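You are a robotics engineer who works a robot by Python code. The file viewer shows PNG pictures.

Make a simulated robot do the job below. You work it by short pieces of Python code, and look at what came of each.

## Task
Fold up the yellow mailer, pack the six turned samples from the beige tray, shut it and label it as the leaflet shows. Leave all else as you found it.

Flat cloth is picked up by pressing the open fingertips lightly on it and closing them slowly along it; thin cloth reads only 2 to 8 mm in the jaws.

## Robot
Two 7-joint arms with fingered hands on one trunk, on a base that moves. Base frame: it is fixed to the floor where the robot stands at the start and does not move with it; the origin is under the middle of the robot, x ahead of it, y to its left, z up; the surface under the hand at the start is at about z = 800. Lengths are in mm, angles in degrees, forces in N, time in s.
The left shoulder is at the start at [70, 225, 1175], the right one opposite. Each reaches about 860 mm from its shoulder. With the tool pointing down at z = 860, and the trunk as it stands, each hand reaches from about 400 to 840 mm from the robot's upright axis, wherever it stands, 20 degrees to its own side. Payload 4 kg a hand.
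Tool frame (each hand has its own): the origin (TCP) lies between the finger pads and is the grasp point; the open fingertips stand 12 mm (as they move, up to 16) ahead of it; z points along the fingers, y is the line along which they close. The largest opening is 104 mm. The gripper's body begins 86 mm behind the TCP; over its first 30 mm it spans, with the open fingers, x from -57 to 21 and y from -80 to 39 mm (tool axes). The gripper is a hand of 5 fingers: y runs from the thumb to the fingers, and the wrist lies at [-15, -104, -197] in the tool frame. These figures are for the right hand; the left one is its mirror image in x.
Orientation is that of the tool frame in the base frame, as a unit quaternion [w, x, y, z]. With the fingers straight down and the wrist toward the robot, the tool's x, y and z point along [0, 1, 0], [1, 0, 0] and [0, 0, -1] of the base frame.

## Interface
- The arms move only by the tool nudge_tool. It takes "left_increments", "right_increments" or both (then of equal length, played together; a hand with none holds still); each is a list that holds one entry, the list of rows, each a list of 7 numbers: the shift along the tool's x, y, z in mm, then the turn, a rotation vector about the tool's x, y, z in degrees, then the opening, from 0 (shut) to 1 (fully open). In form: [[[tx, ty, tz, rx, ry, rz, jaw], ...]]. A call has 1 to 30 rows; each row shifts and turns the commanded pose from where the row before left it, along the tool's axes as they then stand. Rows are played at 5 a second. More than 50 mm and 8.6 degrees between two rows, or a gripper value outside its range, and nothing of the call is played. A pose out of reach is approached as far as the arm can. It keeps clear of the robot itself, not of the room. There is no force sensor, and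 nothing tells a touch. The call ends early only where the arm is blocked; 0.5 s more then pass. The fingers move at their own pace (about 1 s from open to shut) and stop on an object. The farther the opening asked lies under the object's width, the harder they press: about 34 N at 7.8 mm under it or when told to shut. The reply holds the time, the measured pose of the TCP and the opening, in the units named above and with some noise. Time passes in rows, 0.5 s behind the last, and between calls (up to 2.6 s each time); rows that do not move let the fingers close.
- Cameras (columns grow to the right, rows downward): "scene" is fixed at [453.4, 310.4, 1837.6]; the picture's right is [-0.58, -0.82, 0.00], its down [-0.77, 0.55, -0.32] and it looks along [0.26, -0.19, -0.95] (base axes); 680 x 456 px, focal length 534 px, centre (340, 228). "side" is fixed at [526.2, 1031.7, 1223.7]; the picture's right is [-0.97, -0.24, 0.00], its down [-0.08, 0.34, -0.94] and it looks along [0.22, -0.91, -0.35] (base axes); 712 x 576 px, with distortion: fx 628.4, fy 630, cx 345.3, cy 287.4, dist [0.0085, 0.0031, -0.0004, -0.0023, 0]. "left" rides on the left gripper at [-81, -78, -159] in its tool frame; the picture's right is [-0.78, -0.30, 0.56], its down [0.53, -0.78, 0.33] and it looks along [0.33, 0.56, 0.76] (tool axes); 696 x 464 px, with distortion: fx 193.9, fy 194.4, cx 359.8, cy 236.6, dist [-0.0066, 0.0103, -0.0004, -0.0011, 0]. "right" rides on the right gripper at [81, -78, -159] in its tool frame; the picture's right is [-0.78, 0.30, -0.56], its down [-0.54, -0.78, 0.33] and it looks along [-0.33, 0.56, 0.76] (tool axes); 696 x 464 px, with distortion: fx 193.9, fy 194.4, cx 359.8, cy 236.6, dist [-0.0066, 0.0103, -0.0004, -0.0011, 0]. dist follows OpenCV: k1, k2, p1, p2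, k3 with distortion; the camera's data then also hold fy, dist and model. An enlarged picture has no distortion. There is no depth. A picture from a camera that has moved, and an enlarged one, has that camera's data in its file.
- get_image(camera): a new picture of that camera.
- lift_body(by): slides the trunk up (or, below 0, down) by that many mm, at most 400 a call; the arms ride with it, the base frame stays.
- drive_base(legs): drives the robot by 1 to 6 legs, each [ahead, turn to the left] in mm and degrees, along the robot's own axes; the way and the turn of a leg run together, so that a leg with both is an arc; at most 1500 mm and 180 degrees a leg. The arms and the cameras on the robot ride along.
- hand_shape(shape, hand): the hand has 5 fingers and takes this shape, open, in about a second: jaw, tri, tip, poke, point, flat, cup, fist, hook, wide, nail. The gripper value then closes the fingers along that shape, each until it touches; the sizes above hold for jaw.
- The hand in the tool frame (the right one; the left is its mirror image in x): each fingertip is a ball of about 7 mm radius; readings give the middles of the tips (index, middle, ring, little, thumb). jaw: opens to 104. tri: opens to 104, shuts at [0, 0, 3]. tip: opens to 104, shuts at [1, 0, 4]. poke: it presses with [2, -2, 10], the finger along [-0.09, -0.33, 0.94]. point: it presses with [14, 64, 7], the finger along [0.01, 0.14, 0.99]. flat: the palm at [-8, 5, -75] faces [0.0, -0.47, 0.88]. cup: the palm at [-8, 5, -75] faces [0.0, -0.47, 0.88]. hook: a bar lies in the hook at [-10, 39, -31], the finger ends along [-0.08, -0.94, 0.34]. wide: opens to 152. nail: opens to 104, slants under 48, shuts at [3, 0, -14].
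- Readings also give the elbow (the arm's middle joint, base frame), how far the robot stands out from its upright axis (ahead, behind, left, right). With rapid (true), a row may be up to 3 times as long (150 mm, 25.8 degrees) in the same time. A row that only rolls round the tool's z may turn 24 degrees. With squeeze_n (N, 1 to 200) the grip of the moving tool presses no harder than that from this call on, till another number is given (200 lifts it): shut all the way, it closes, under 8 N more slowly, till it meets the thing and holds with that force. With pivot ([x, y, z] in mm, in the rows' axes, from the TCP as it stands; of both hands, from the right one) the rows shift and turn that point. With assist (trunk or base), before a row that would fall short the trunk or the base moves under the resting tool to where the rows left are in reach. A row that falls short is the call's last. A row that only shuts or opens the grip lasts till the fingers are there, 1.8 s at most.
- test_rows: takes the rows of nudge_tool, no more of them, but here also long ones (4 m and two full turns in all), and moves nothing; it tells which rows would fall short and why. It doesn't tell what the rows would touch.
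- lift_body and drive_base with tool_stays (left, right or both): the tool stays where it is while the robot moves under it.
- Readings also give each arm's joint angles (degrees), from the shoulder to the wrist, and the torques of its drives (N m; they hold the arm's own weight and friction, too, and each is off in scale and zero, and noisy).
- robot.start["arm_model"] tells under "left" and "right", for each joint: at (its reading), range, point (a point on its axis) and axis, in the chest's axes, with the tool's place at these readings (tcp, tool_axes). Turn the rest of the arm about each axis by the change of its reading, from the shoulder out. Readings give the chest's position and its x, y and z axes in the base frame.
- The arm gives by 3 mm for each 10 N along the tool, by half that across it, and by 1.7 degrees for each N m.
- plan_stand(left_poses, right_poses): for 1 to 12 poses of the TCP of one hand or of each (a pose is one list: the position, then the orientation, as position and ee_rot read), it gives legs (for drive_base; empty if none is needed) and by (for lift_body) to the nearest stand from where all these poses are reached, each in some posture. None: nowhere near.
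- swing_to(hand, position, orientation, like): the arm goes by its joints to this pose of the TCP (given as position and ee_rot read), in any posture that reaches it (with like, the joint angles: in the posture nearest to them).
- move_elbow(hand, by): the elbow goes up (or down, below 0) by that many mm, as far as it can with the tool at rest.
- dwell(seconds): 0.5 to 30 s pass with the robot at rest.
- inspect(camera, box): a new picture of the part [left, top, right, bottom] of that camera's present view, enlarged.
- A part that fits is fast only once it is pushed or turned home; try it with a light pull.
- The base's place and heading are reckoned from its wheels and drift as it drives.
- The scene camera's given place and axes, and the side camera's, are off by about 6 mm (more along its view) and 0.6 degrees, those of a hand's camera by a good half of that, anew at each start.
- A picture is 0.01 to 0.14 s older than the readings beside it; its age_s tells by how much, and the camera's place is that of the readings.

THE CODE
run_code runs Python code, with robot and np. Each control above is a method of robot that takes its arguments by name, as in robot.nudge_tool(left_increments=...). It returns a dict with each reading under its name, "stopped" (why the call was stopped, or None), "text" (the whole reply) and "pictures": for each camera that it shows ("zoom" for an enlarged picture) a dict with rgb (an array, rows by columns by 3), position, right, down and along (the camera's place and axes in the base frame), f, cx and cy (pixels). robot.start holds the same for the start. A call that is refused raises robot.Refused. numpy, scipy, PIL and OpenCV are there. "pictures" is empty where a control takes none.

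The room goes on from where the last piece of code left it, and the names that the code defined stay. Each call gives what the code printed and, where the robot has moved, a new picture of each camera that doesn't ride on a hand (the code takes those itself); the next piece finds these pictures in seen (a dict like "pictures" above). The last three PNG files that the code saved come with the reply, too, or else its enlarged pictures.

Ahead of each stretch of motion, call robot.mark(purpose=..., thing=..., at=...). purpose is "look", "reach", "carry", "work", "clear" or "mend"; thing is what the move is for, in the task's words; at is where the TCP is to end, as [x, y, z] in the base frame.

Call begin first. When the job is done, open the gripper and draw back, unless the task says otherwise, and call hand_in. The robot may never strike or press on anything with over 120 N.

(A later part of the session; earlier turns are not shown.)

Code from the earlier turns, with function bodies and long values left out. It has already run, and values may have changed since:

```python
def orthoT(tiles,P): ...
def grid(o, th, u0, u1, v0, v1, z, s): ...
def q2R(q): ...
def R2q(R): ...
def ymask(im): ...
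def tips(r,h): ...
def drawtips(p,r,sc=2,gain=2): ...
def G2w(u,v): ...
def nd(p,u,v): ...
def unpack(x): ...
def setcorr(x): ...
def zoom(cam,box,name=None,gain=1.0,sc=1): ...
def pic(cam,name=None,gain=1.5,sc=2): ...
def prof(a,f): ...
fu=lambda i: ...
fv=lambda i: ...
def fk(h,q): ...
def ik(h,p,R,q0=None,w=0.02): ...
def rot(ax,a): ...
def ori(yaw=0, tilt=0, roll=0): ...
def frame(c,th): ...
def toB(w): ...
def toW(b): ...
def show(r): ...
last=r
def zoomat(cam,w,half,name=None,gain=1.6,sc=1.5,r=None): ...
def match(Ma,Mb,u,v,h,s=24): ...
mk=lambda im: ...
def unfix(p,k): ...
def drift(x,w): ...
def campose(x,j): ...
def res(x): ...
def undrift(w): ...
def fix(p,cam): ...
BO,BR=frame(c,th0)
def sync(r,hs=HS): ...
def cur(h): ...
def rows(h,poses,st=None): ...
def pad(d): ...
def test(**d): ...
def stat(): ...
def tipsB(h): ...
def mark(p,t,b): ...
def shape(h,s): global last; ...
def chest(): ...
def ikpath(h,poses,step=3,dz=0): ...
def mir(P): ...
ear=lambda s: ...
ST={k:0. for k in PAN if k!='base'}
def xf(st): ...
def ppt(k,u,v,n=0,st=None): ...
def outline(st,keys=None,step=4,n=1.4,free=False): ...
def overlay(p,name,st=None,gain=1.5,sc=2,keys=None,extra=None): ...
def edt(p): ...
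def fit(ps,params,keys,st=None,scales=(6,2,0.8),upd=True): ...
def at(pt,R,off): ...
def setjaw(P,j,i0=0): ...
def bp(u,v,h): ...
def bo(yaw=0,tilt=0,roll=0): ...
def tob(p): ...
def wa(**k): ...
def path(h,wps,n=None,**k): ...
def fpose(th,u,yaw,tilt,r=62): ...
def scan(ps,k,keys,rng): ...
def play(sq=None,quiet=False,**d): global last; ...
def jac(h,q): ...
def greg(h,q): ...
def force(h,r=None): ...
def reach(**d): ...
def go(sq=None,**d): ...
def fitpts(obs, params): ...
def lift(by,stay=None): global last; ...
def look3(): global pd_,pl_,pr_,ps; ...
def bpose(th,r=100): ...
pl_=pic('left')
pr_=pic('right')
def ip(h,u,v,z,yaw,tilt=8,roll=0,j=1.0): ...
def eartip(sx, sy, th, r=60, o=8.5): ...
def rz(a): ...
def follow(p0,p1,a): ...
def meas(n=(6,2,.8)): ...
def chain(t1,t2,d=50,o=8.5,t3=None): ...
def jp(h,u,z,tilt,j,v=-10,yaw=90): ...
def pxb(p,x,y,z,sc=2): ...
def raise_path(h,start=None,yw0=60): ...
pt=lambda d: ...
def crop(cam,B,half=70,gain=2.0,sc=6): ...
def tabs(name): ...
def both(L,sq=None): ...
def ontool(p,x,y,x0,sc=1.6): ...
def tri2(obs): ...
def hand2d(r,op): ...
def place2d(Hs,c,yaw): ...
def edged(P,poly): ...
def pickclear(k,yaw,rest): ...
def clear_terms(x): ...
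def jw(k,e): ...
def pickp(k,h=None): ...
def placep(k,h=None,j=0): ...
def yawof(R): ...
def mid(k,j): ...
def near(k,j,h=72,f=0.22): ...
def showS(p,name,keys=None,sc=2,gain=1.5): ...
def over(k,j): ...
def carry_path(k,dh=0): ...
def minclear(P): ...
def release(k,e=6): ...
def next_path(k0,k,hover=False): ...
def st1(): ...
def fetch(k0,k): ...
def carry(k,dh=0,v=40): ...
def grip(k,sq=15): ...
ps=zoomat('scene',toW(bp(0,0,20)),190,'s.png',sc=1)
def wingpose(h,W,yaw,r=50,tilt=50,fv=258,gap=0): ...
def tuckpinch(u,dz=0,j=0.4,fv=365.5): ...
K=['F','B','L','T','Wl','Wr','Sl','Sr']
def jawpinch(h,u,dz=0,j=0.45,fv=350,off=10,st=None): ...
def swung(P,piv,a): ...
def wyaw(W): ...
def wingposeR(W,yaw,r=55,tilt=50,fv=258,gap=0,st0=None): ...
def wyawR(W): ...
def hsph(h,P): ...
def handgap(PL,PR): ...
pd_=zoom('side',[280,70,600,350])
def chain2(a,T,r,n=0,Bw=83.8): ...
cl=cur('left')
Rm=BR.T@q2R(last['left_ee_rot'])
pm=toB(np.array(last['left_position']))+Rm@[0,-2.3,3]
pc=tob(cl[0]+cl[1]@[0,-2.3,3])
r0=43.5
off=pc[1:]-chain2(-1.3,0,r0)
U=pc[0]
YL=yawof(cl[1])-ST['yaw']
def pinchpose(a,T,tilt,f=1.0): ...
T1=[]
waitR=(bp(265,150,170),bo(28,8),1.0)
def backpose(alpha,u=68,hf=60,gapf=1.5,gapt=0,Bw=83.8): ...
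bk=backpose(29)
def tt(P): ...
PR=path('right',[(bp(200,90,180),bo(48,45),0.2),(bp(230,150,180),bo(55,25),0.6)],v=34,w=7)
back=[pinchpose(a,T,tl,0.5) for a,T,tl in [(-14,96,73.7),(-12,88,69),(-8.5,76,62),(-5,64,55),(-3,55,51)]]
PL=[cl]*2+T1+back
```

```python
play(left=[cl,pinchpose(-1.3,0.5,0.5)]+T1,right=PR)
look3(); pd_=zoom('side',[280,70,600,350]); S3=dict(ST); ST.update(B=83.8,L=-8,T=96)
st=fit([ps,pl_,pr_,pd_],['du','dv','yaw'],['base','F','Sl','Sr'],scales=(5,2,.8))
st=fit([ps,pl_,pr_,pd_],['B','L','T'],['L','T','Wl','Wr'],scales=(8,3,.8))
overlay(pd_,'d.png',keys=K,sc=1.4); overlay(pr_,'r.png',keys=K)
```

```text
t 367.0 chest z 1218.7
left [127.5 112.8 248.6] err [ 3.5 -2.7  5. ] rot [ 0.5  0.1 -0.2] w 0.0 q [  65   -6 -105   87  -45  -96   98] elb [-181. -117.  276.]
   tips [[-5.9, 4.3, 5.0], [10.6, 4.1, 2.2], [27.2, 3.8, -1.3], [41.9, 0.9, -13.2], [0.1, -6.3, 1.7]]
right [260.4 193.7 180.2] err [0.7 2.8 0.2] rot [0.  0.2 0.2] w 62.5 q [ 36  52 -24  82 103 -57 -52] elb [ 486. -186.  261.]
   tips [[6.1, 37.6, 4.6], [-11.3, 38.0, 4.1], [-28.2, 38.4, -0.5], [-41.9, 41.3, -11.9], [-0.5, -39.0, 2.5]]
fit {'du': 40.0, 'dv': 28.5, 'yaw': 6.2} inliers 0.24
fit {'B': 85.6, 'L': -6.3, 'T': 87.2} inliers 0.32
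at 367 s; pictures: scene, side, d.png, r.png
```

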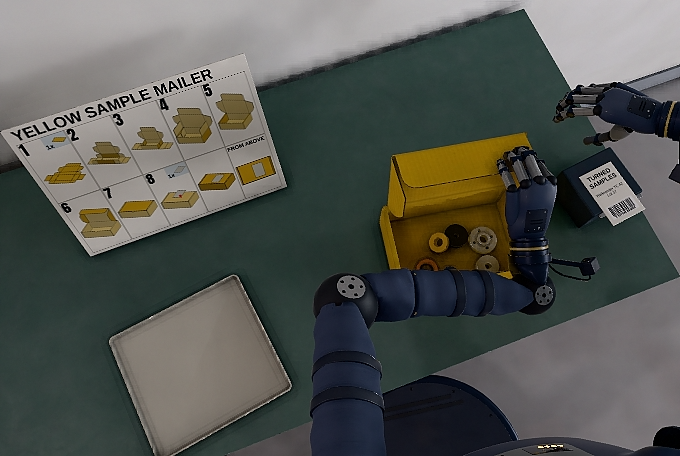

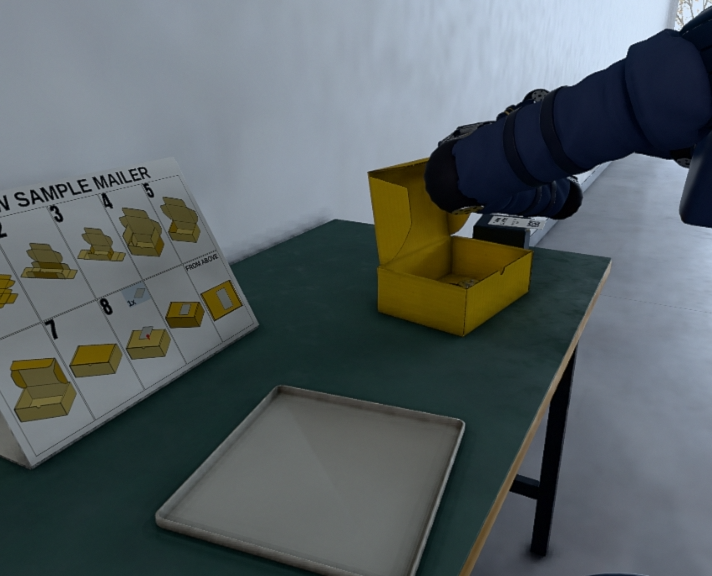

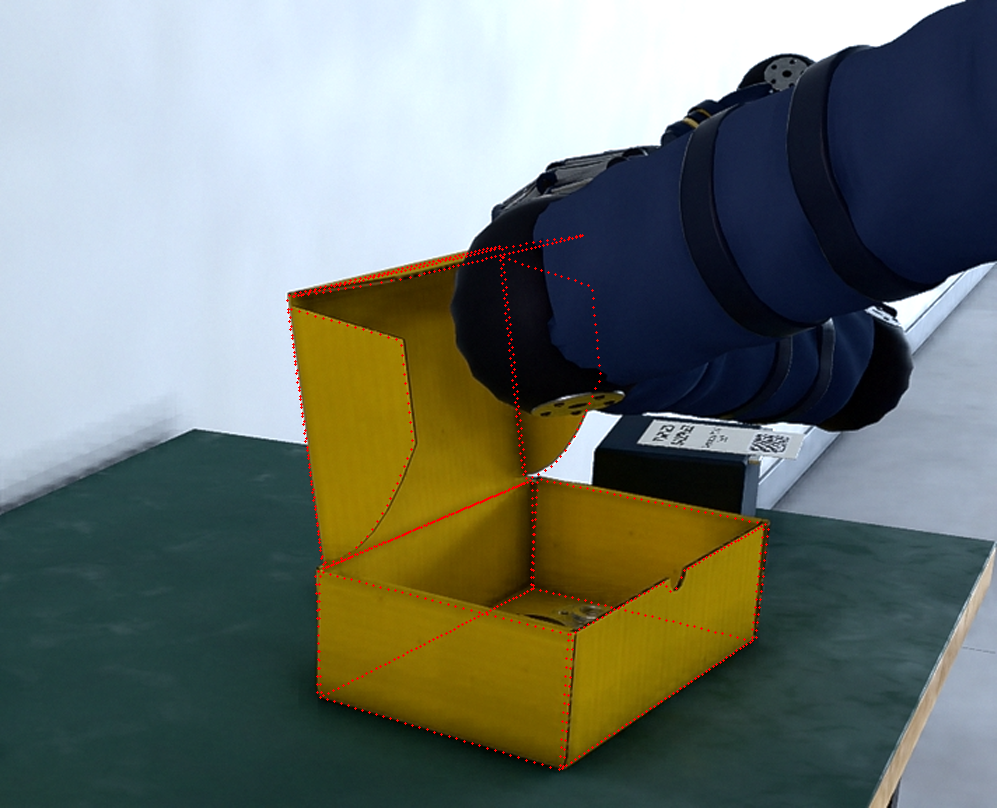

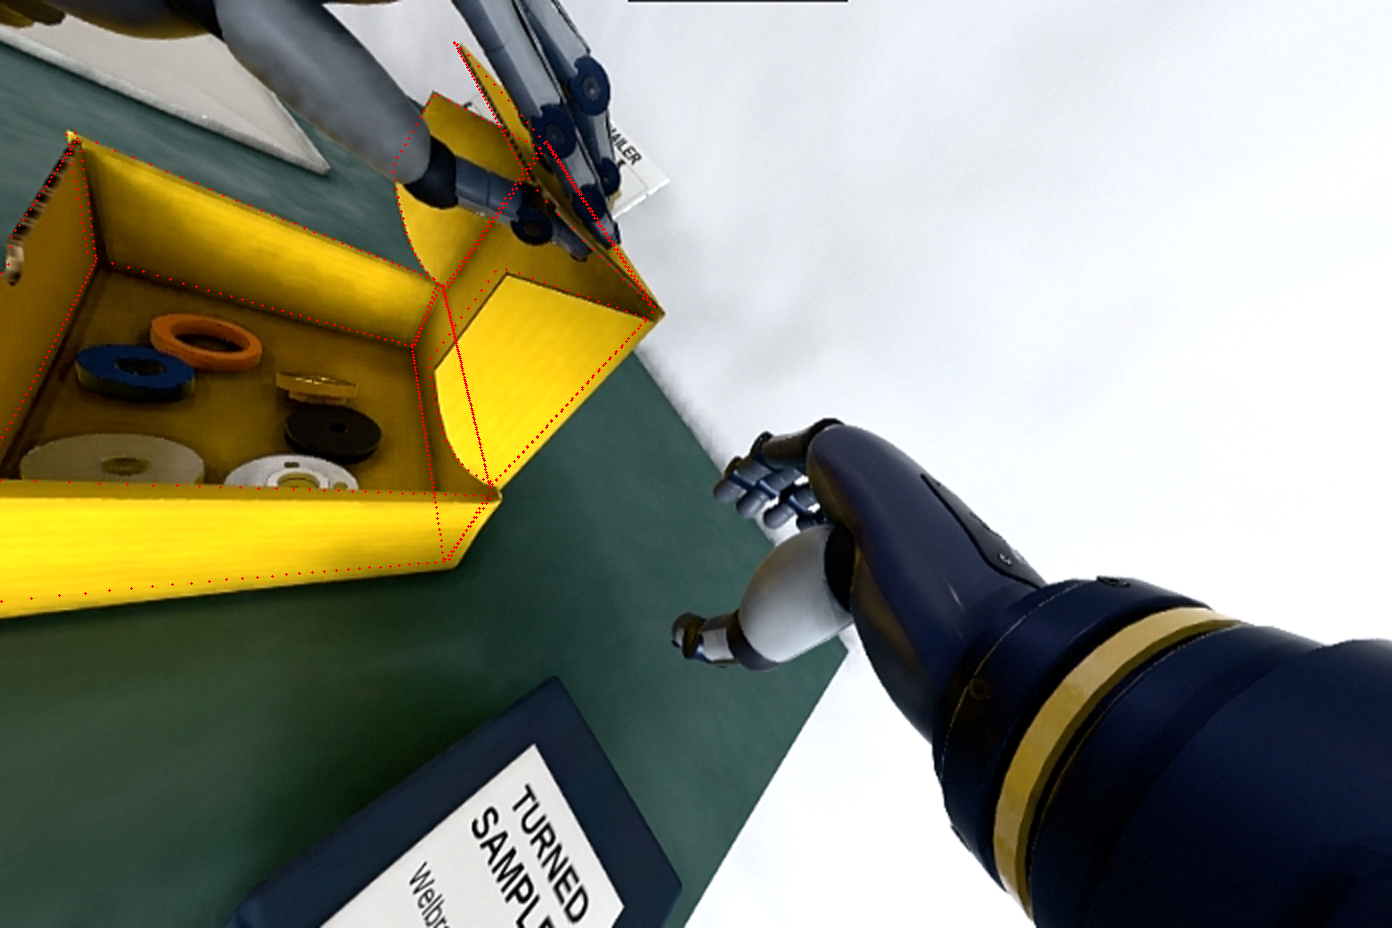

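```python
S4=dict(ST); ST.update(S3)
PL=[pinchpose(a,T,tl,0.5) for a,T,tl in [(-14,101,76),(-14,103,77),(-13,95,73),(-11,84,67),(-8,72,60),(-5,61,53),(-3.5,54,48)]]
PL+=[(PL[-1][0],PL[-1][1],0.45)]
go(left=PL)
look3(); pd_=zoom('side',[280,70,600,350]); ST.update(S4); ST.update(B=84,L=2,T=50)
st=fit([ps,pl_,pr_,pd_],['du','dv','yaw'],['base','F','Sl','Sr'],scales=(5,2,.8))
st=fit([ps,pl_,pr_,pd_],['B','L','T'],['L','T','Wl','Wr'],scales=(10,3,.8))
overlay(pd_,'d.png',keys=K,sc=1.4); overlay(pr_,'r.png',keys=K); overlay(pl_,'l.png',keys=K); print(np.round(tob(tipsB('left')),1))
```

```text
t 370.5 chest z 1216.4
left [127.3  97.8 270.6] err [2.3 0.1 0.2] rot [-0.2  0.1 -0.1] w 46.4 q [ 65  -5 -86 100 -19 -96  78] elb [-191. -118.  284.]
   tips [[-6.2, 30.5, 4.4], [10.9, 30.8, 4.2], [26.7, 30.9, -0.4], [43.1, 33.3, -12.0], [-0.3, -30.5, 3.5]]
right [259.4 194.4 179.3] err [-0.3  3.6 -0.7] rot [0.  0.2 0.1] w 62.5 q [ 36  52 -24  82 103 -57 -52] elb [ 489. -187.  259.]
   tips [[6.1, 37.6, 4.6], [-11.3, 38.0, 4.1], [-28.2, 38.4, -0.5], [-41.9, 41.3, -11.9], [-0.5, -39.0, 2.5]]
fit {'du': 47.5, 'dv': 32.1, 'yaw': 6.6} inliers 0.24
fit {'B': 86.0, 'L': 1.3, 'T': 53.0} inliers 0.32
[[ 96.2  79.1 289.9]
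 [ 79.2  80.8 291. ]
 [ 63.3  79.  294.9]
 [ 46.7  73.5 305.2]
 [ 84.3  38.3 245.7]]
at 371 s; pictures: scene, side, d.png, r.png, l.png
```

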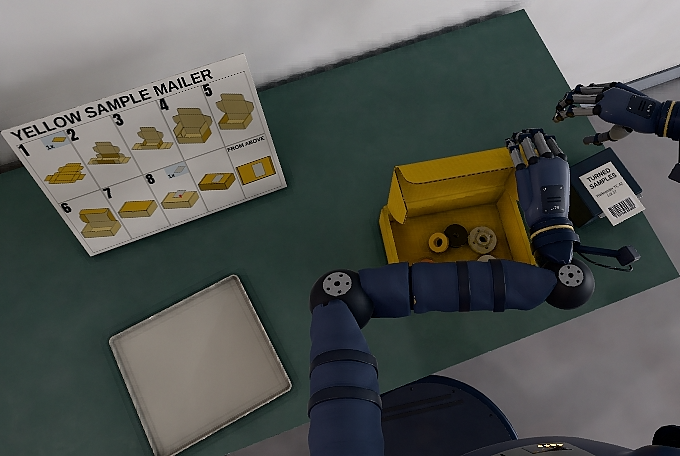

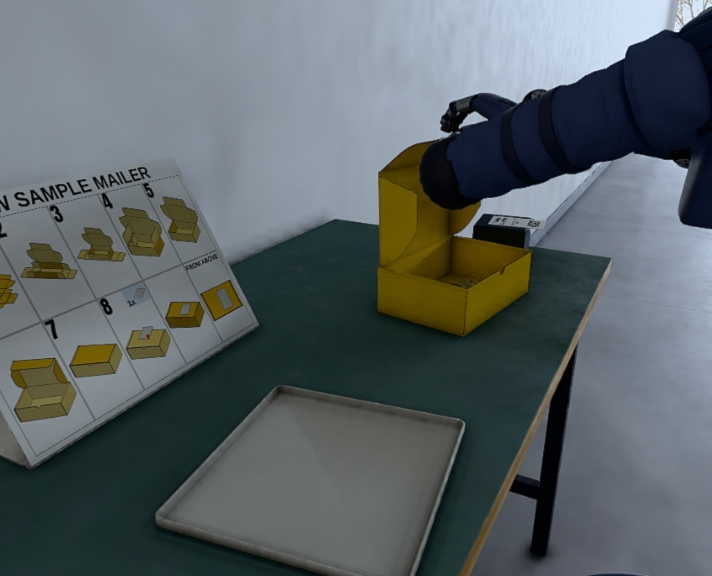

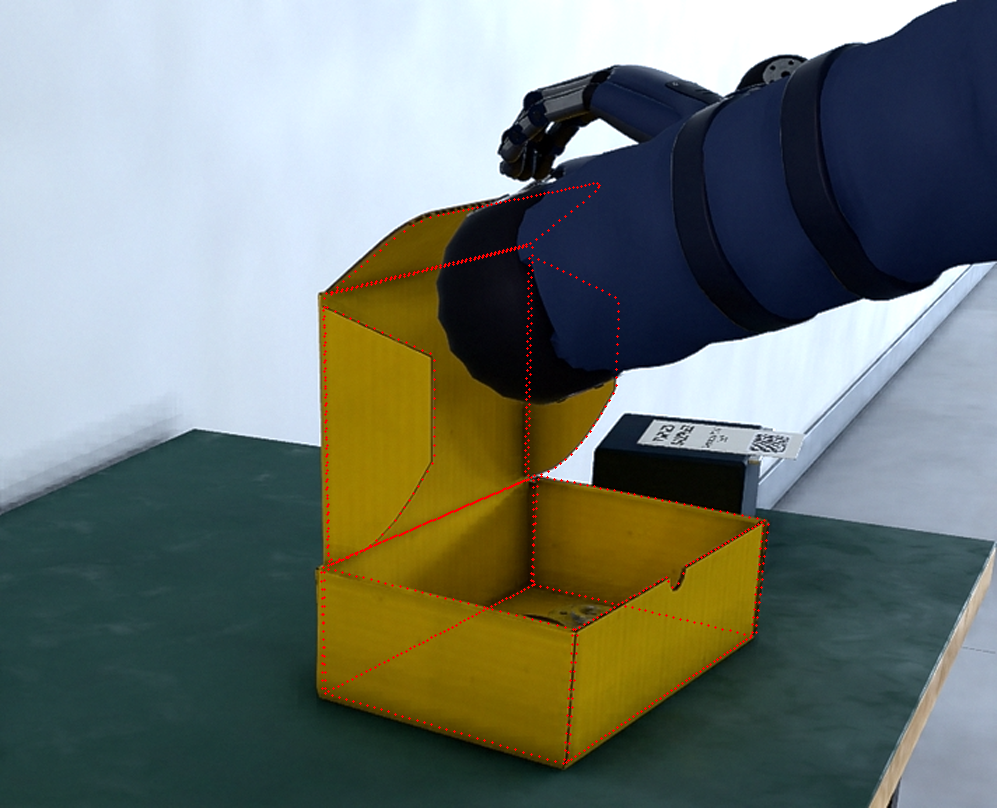

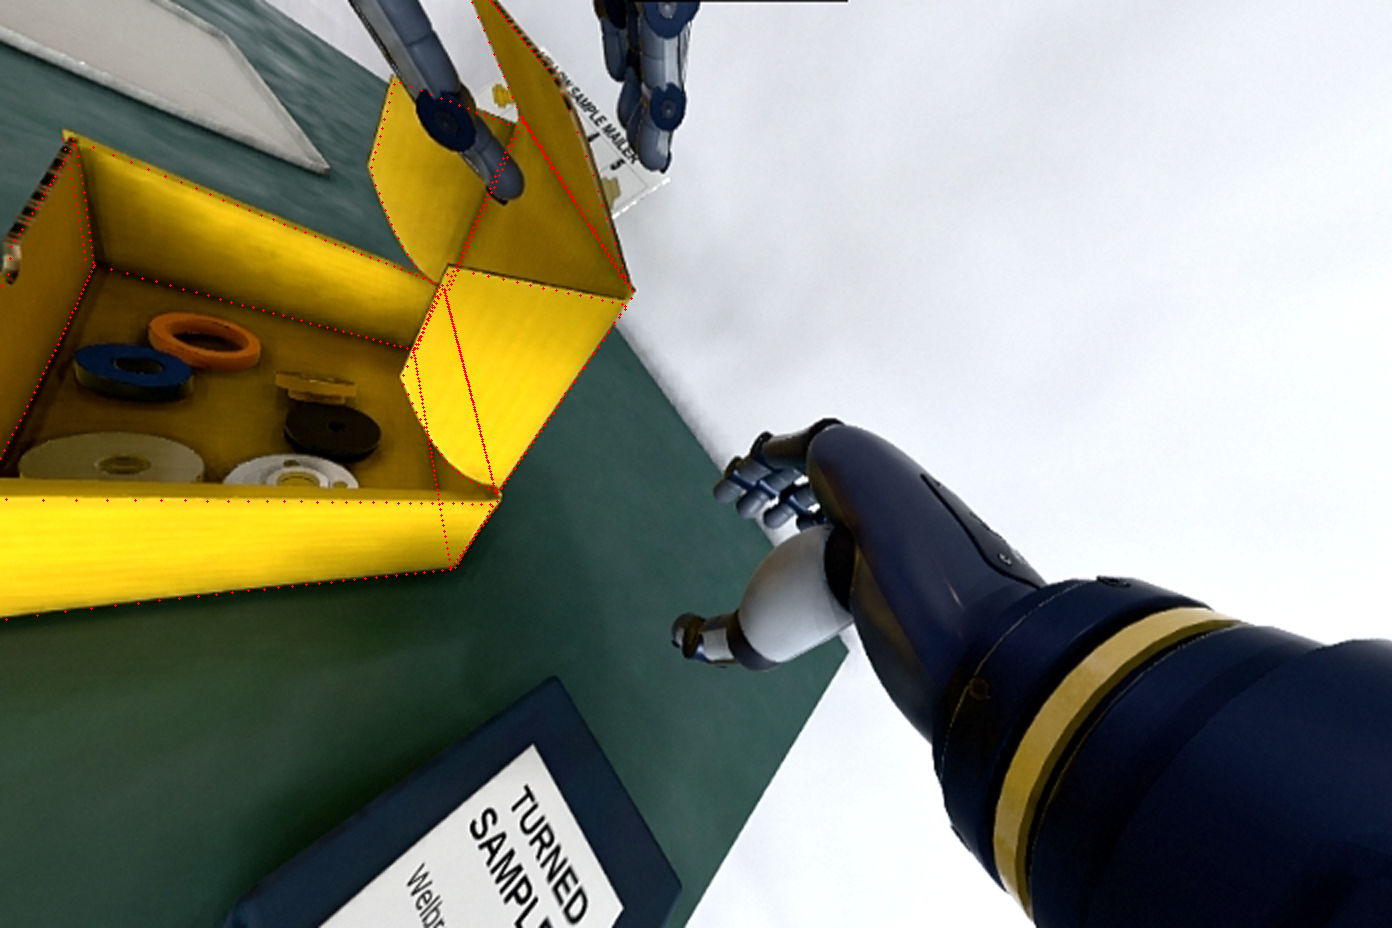

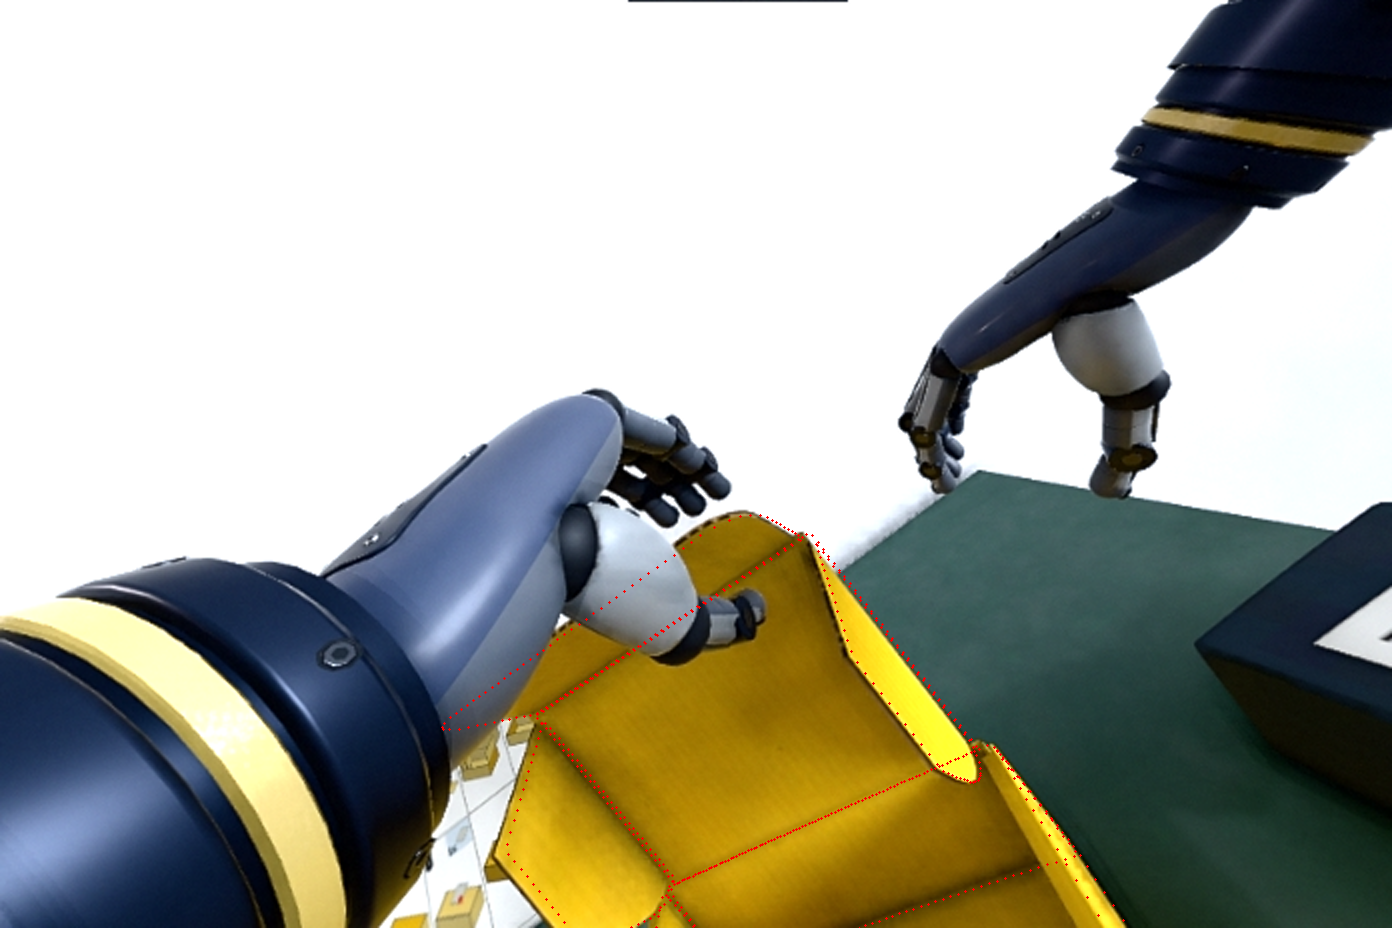

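```python
for P_ in ([ps],[pd_],[pr_],[pl_],[ps,pd_]): fit(P_,['du','dv','yaw'],['base','F','Sl','Sr','Wl','Wr','L'],st=wa(du=43,dv=30),scales=(4,2,.8),upd=False)
print(S4['du'],S4['dv'],S4['yaw'])
```

```text
fit {'du': 44.5, 'dv': 31.7, 'yaw': 8.8} inliers 0.35
fit {'du': 37.5, 'dv': 28.3, 'yaw': 7.4} inliers 0.5
fit {'du': 47.0, 'dv': 31.7, 'yaw': 6.6} inliers 0.45
fit {'du': 44.6, 'dv': 29.9, 'yaw': 6.6} inliers 0.3
fit {'du': 40.8, 'dv': 29.2, 'yaw': 6.3} inliers 0.41
40.02021624230247 28.47039684507513 6.1607006629946
at 371 s; pictures: none, as the robot has not moved
```

```python
ST.update(du=43.5,dv=30.3,yaw=6.6,B=85,L=2.3,T=53)
UF=25; JT=0.45; RHO=6.5; psi0=(-2.7+53)-46; rC=44
def pushpose(a,T,tilt,gap=0,r=None,Bw=85,j=JT,u=UF):
    psi=a+T-tilt; rr=(rC-RHO*np.radians(psi-psi0)) if r is None else r
    x=chain2(a,T,rr,1.4+RHO+gap,Bw); R=bo(0,tilt)
    return (at(bp(u,x[0],x[1]),R,[0,7+52*j,4]),R,j)
def swT(a): return np.interp(a,[-2.7,20,45,61],[53,61,67,68])
def swtilt(a): return np.interp(a,[-2.7,45,61],[46,26,22])
SW1=path('left',[pushpose(-2.7,53,46,gap=14,u=45),pushpose(-2.7,53,46,gap=2)],v=22)+[pushpose(a,swT(a),swtilt(a)) for a in [1,7,14,21,28,35,41,45]]
SW2=[pushpose(a,swT(a),swtilt(a)) for a in [48,53,58,61]]
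IN=[pushpose(a,T,22) for a,T in [(61,76),(61,84),(61,92),(62,98),(66,99),(70,100)]]
for nm,Q in (('sw1',SW1),('sw2',SW2),('in',IN)): print(nm,np.round([tob(p[0]) for p in Q]).astype(int).tolist())
bk=backpose(29,u=30,Bw=85)
P2=path('right',[(bp(170,110,185),bo(25,-8),1),(bk[0]+[35,12,50],bo(4,-33),1),bk],v=34,w=8)
print(len(P2),np.round([tob(p[0]) for p in P2]).astype(int).tolist())
ikpath('left',SW1+SW2+IN,4); ikpath('right',P2+[backpose(0,u=30)],4)
PLall=SW1+SW2+[SW2[-1]]*(len(P2)-4)+IN; PRall=[cur('right')]*len(SW1)+P2+[bk]*len(IN)
print(handgap(PLall,PRall)); print(reach(left=PLall,right=PRall))
```

```text
sw1 [[80, 57, 270], [63, 56, 268], [47, 53, 265], [32, 48, 260], [25, 45, 256], [25, 30, 252], [25, 10, 246], [25, -13, 238], [25, -33, 227], [25, -52, 214], [25, -69, 200], [25, -81, 186], [25, -89, 177]]
sw2 [[25, -94, 169], [25, -101, 156], [25, -108, 143], [25, -111, 135]]
in [[25, -108, 131], [25, -105, 129], [25, -101, 126], [25, -99, 122], [25, -102, 111], [25, -104, 100]]
13 [[231, 134, 181], [224, 132, 183], [214, 128, 184], [201, 123, 185], [188, 117, 185], [173, 111, 185], [154, 103, 183], [130, 90, 177], [103, 77, 168], [78, 65, 157], [57, 59, 142], [39, 54, 115], [30, 53, 100]]
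0 [ 65  -3 -86 102 -19 -97  79] 0.0 elb [-196. -116.  280.]
4 [  62    3  -86  110  -21 -103   80] 0.0 elb [-233. -126.  266.]
8 [  53    0  -84  119  -22 -114   74] 0.0 elb [-208. -151.  221.]
12 [  35   -3  -79  121  -31 -114   63] 0.0 elb [-182. -223.  150.]
16 [  32   -1  -83  120  -30 -113   68] 0.0 elb [-191. -240.  138.]
20 [  32    0  -83  118  -28 -111   70] 0.0 elb [-199. -237.  140.]
22 [  31    2  -85  116  -29 -109   73] 0.0 elb [-206. -243.  136.]
0 [ 36  53 -24  85  97 -57 -44] 0.0 elb [ 490. -185.  262.]
4 [ 49  47 -36  96  64 -76   2] 0.0 elb [ 460. -139.  277.]
8 [  60   33  -50   92   57 -100   33] 0.0 elb [382. -80. 286.]
12 [  59   20  -57   77   58 -103   47] 0.0 elb [311. -67. 264.]
13 [ 48  29 -59 104  35 -92  58] 0.0 elb [ 365. -109.  227.]
[118, 127, 135, 149, 156, 163, 173, 185, 196, 206, 214, 220, 223, 221, 216, 205, 194, 181, 173, 171, 167, 150, 131, 120, 113, 113, 110, 107, 103, 101, 103, 105]
True
at 371 s; pictures: scene, side
```

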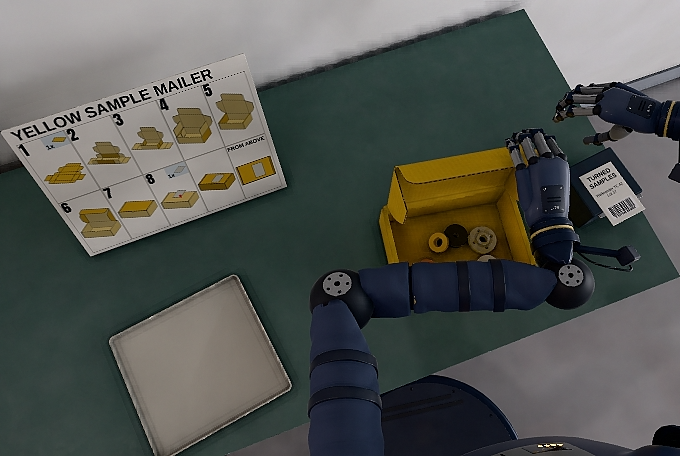

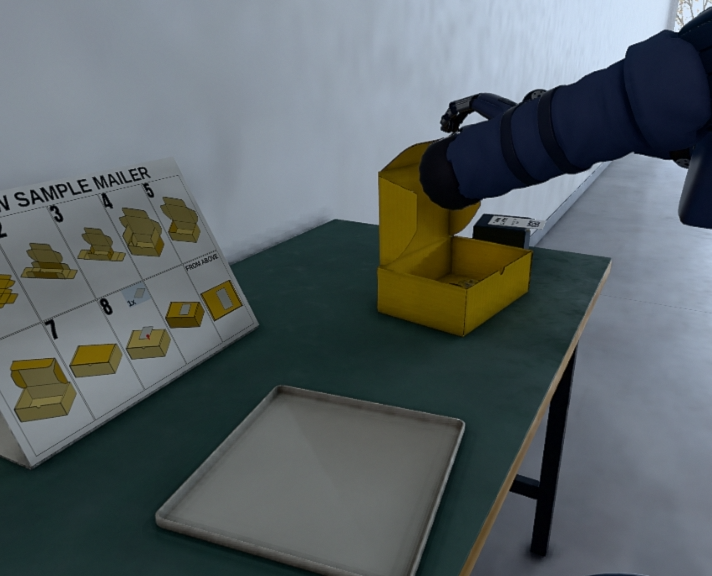

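```python
UF=8
def pushpose(a,T,tilt,gap=0,r=None,Bw=85,j=JT,u=None,yaw=-3):
    psi=a+T-tilt; rr=(rC-RHO*np.radians(psi-psi0)) if r is None else r
    x=chain2(a,T,rr,1.4+RHO+gap,Bw); R=bo(yaw,tilt)
    return (at(bp((UF if u is None else u)-8,x[0],x[1]),R,[8,7+52*j,4]),R,j)
def swtilt(a): return np.interp(a,[-2.7,20,45,61],[46,33,22,20])
SW1=path('left',[pushpose(-2.7,53,46,gap=14,u=30),pushpose(-2.7,53,46,gap=2)],v=26)+[pushpose(a,swT(a),swtilt(a)) for a in [1,7,14,21,28,35,41,45]]
mark('work','lid of the mailer',pushpose(70,100,20)[0]); go(left=SW1)
look3(); pd_=zoom('side',[280,70,600,350]); S5=dict(ST); ST.update(L=50,T=67)
st=fit([ps,pl_,pr_,pd_],['L','T'],['L','T','Wl','Wr'],scales=(10,3,.8))
overlay(ps,'s.png',keys=K); overlay(pr_,'r.png',keys=K); overlay(pd_,'d.png',keys=K,sc=1.4); print(np.round(tob(tipsB('left')),1))
```

```text
t 373.6 chest z 1217.0
left [ 60.9 -61.1 179.4] err [ 0.8 -3.6  0.4] rot [-0.1  0.1 -0.4] w 45.9 q [  39    1  -78  126  -20 -115   65] elb [-209. -206.  163.]
   tips [[-5.4, 28.9, 4.7], [11.6, 29.0, 4.4], [26.7, 30.9, -0.4], [43.1, 33.3, -12.0], [-0.3, -30.5, 3.5]]
right [261.1 193.5 179.9] err [ 1.4  2.7 -0.1] rot [0.1 0.1 0.2] w 62.5 q [ 36  52 -24  82 103 -57 -52] elb [ 484. -187.  260.]
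   tips [[6.1, 37.6, 4.6], [-11.3, 38.0, 4.1], [-28.2, 38.4, -0.5], [-41.9, 41.3, -11.9], [-0.5, -39.0, 2.5]]
fit {'L': 51.2, 'T': 66.5} inliers 0.25
[[  13.9  -64.6  185.8]
 [  -3.1  -63.6  186.1]
 [ -18.1  -62.8  191.3]
 [ -34.6  -63.9  203. ]
 [   5.5 -119.8  164.8]]
at 374 s; pictures: scene, side, s.png, r.png, d.png
```

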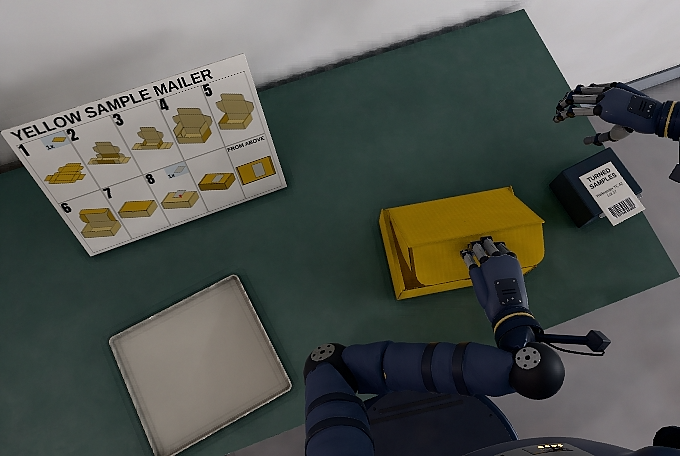

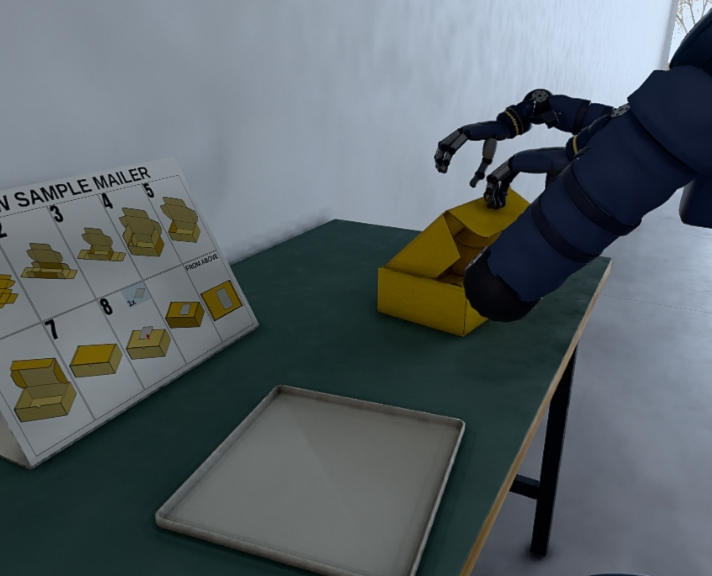

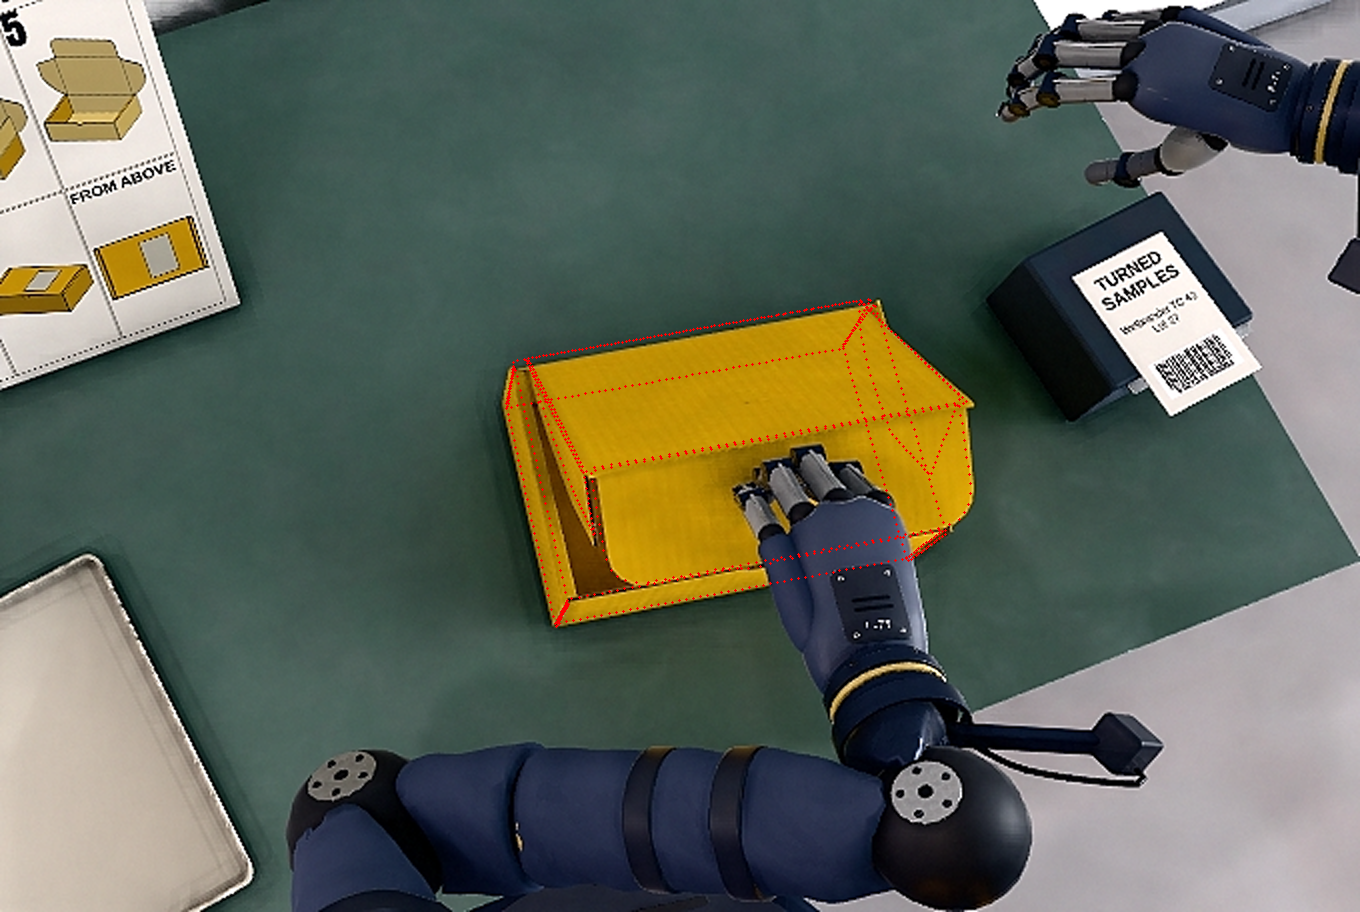

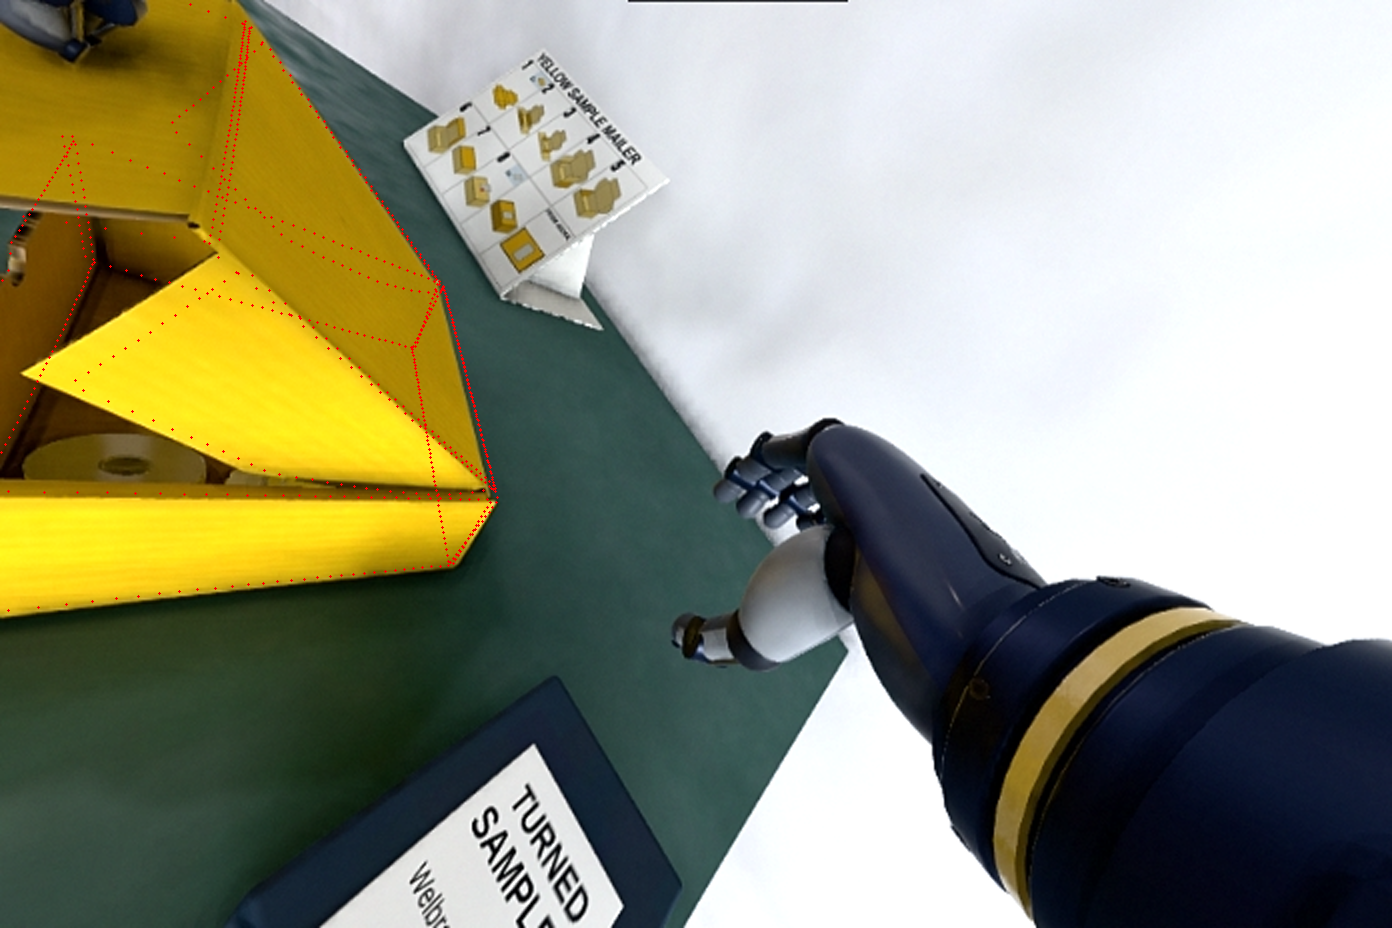

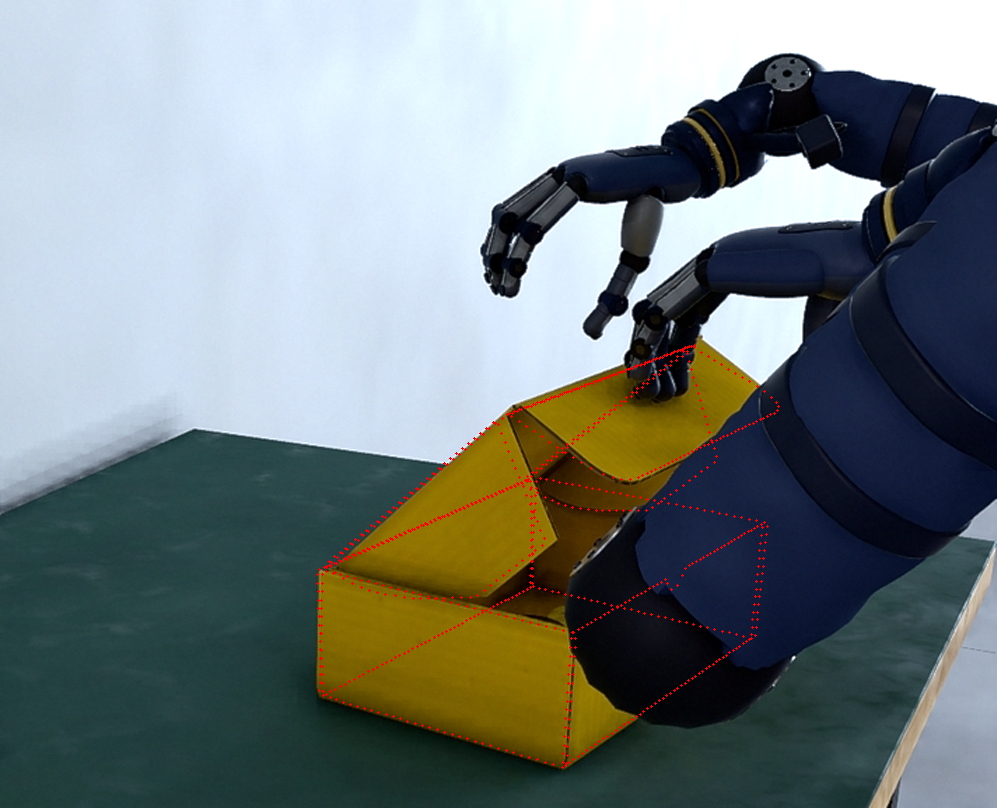

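```python
st=fit([ps,pl_,pr_,pd_],['du','dv','yaw','B','L','T'],['base','F','Sl','Sr','L','T','Wl','Wr'],scales=(4,2,.8))
stR=fit([pr_],['du','dv','B','L','Wr'],['Sr','L','T','Wr','B'],scales=(12,4,1.5),upd=False); overlay(pr_,'r.png',st=stR,keys=K)
pzl=zoomat('left',toW(bp(60,0,90)),130,'l.png',1.8,1.8); overlay(pl_,'l2.png',keys=K)
```

```text
fit {'du': 41.2, 'dv': 31.0, 'yaw': 6.8, 'B': 90.4, 'L': 43.6, 'T': 74.5} inliers 0.3
fit {'du': 38.9, 'dv': 36.0, 'B': 95.1, 'L': 38.7, 'Wr': 87.6} inliers 0.46
at 374 s; pictures: r.png, l.png, l2.png
```

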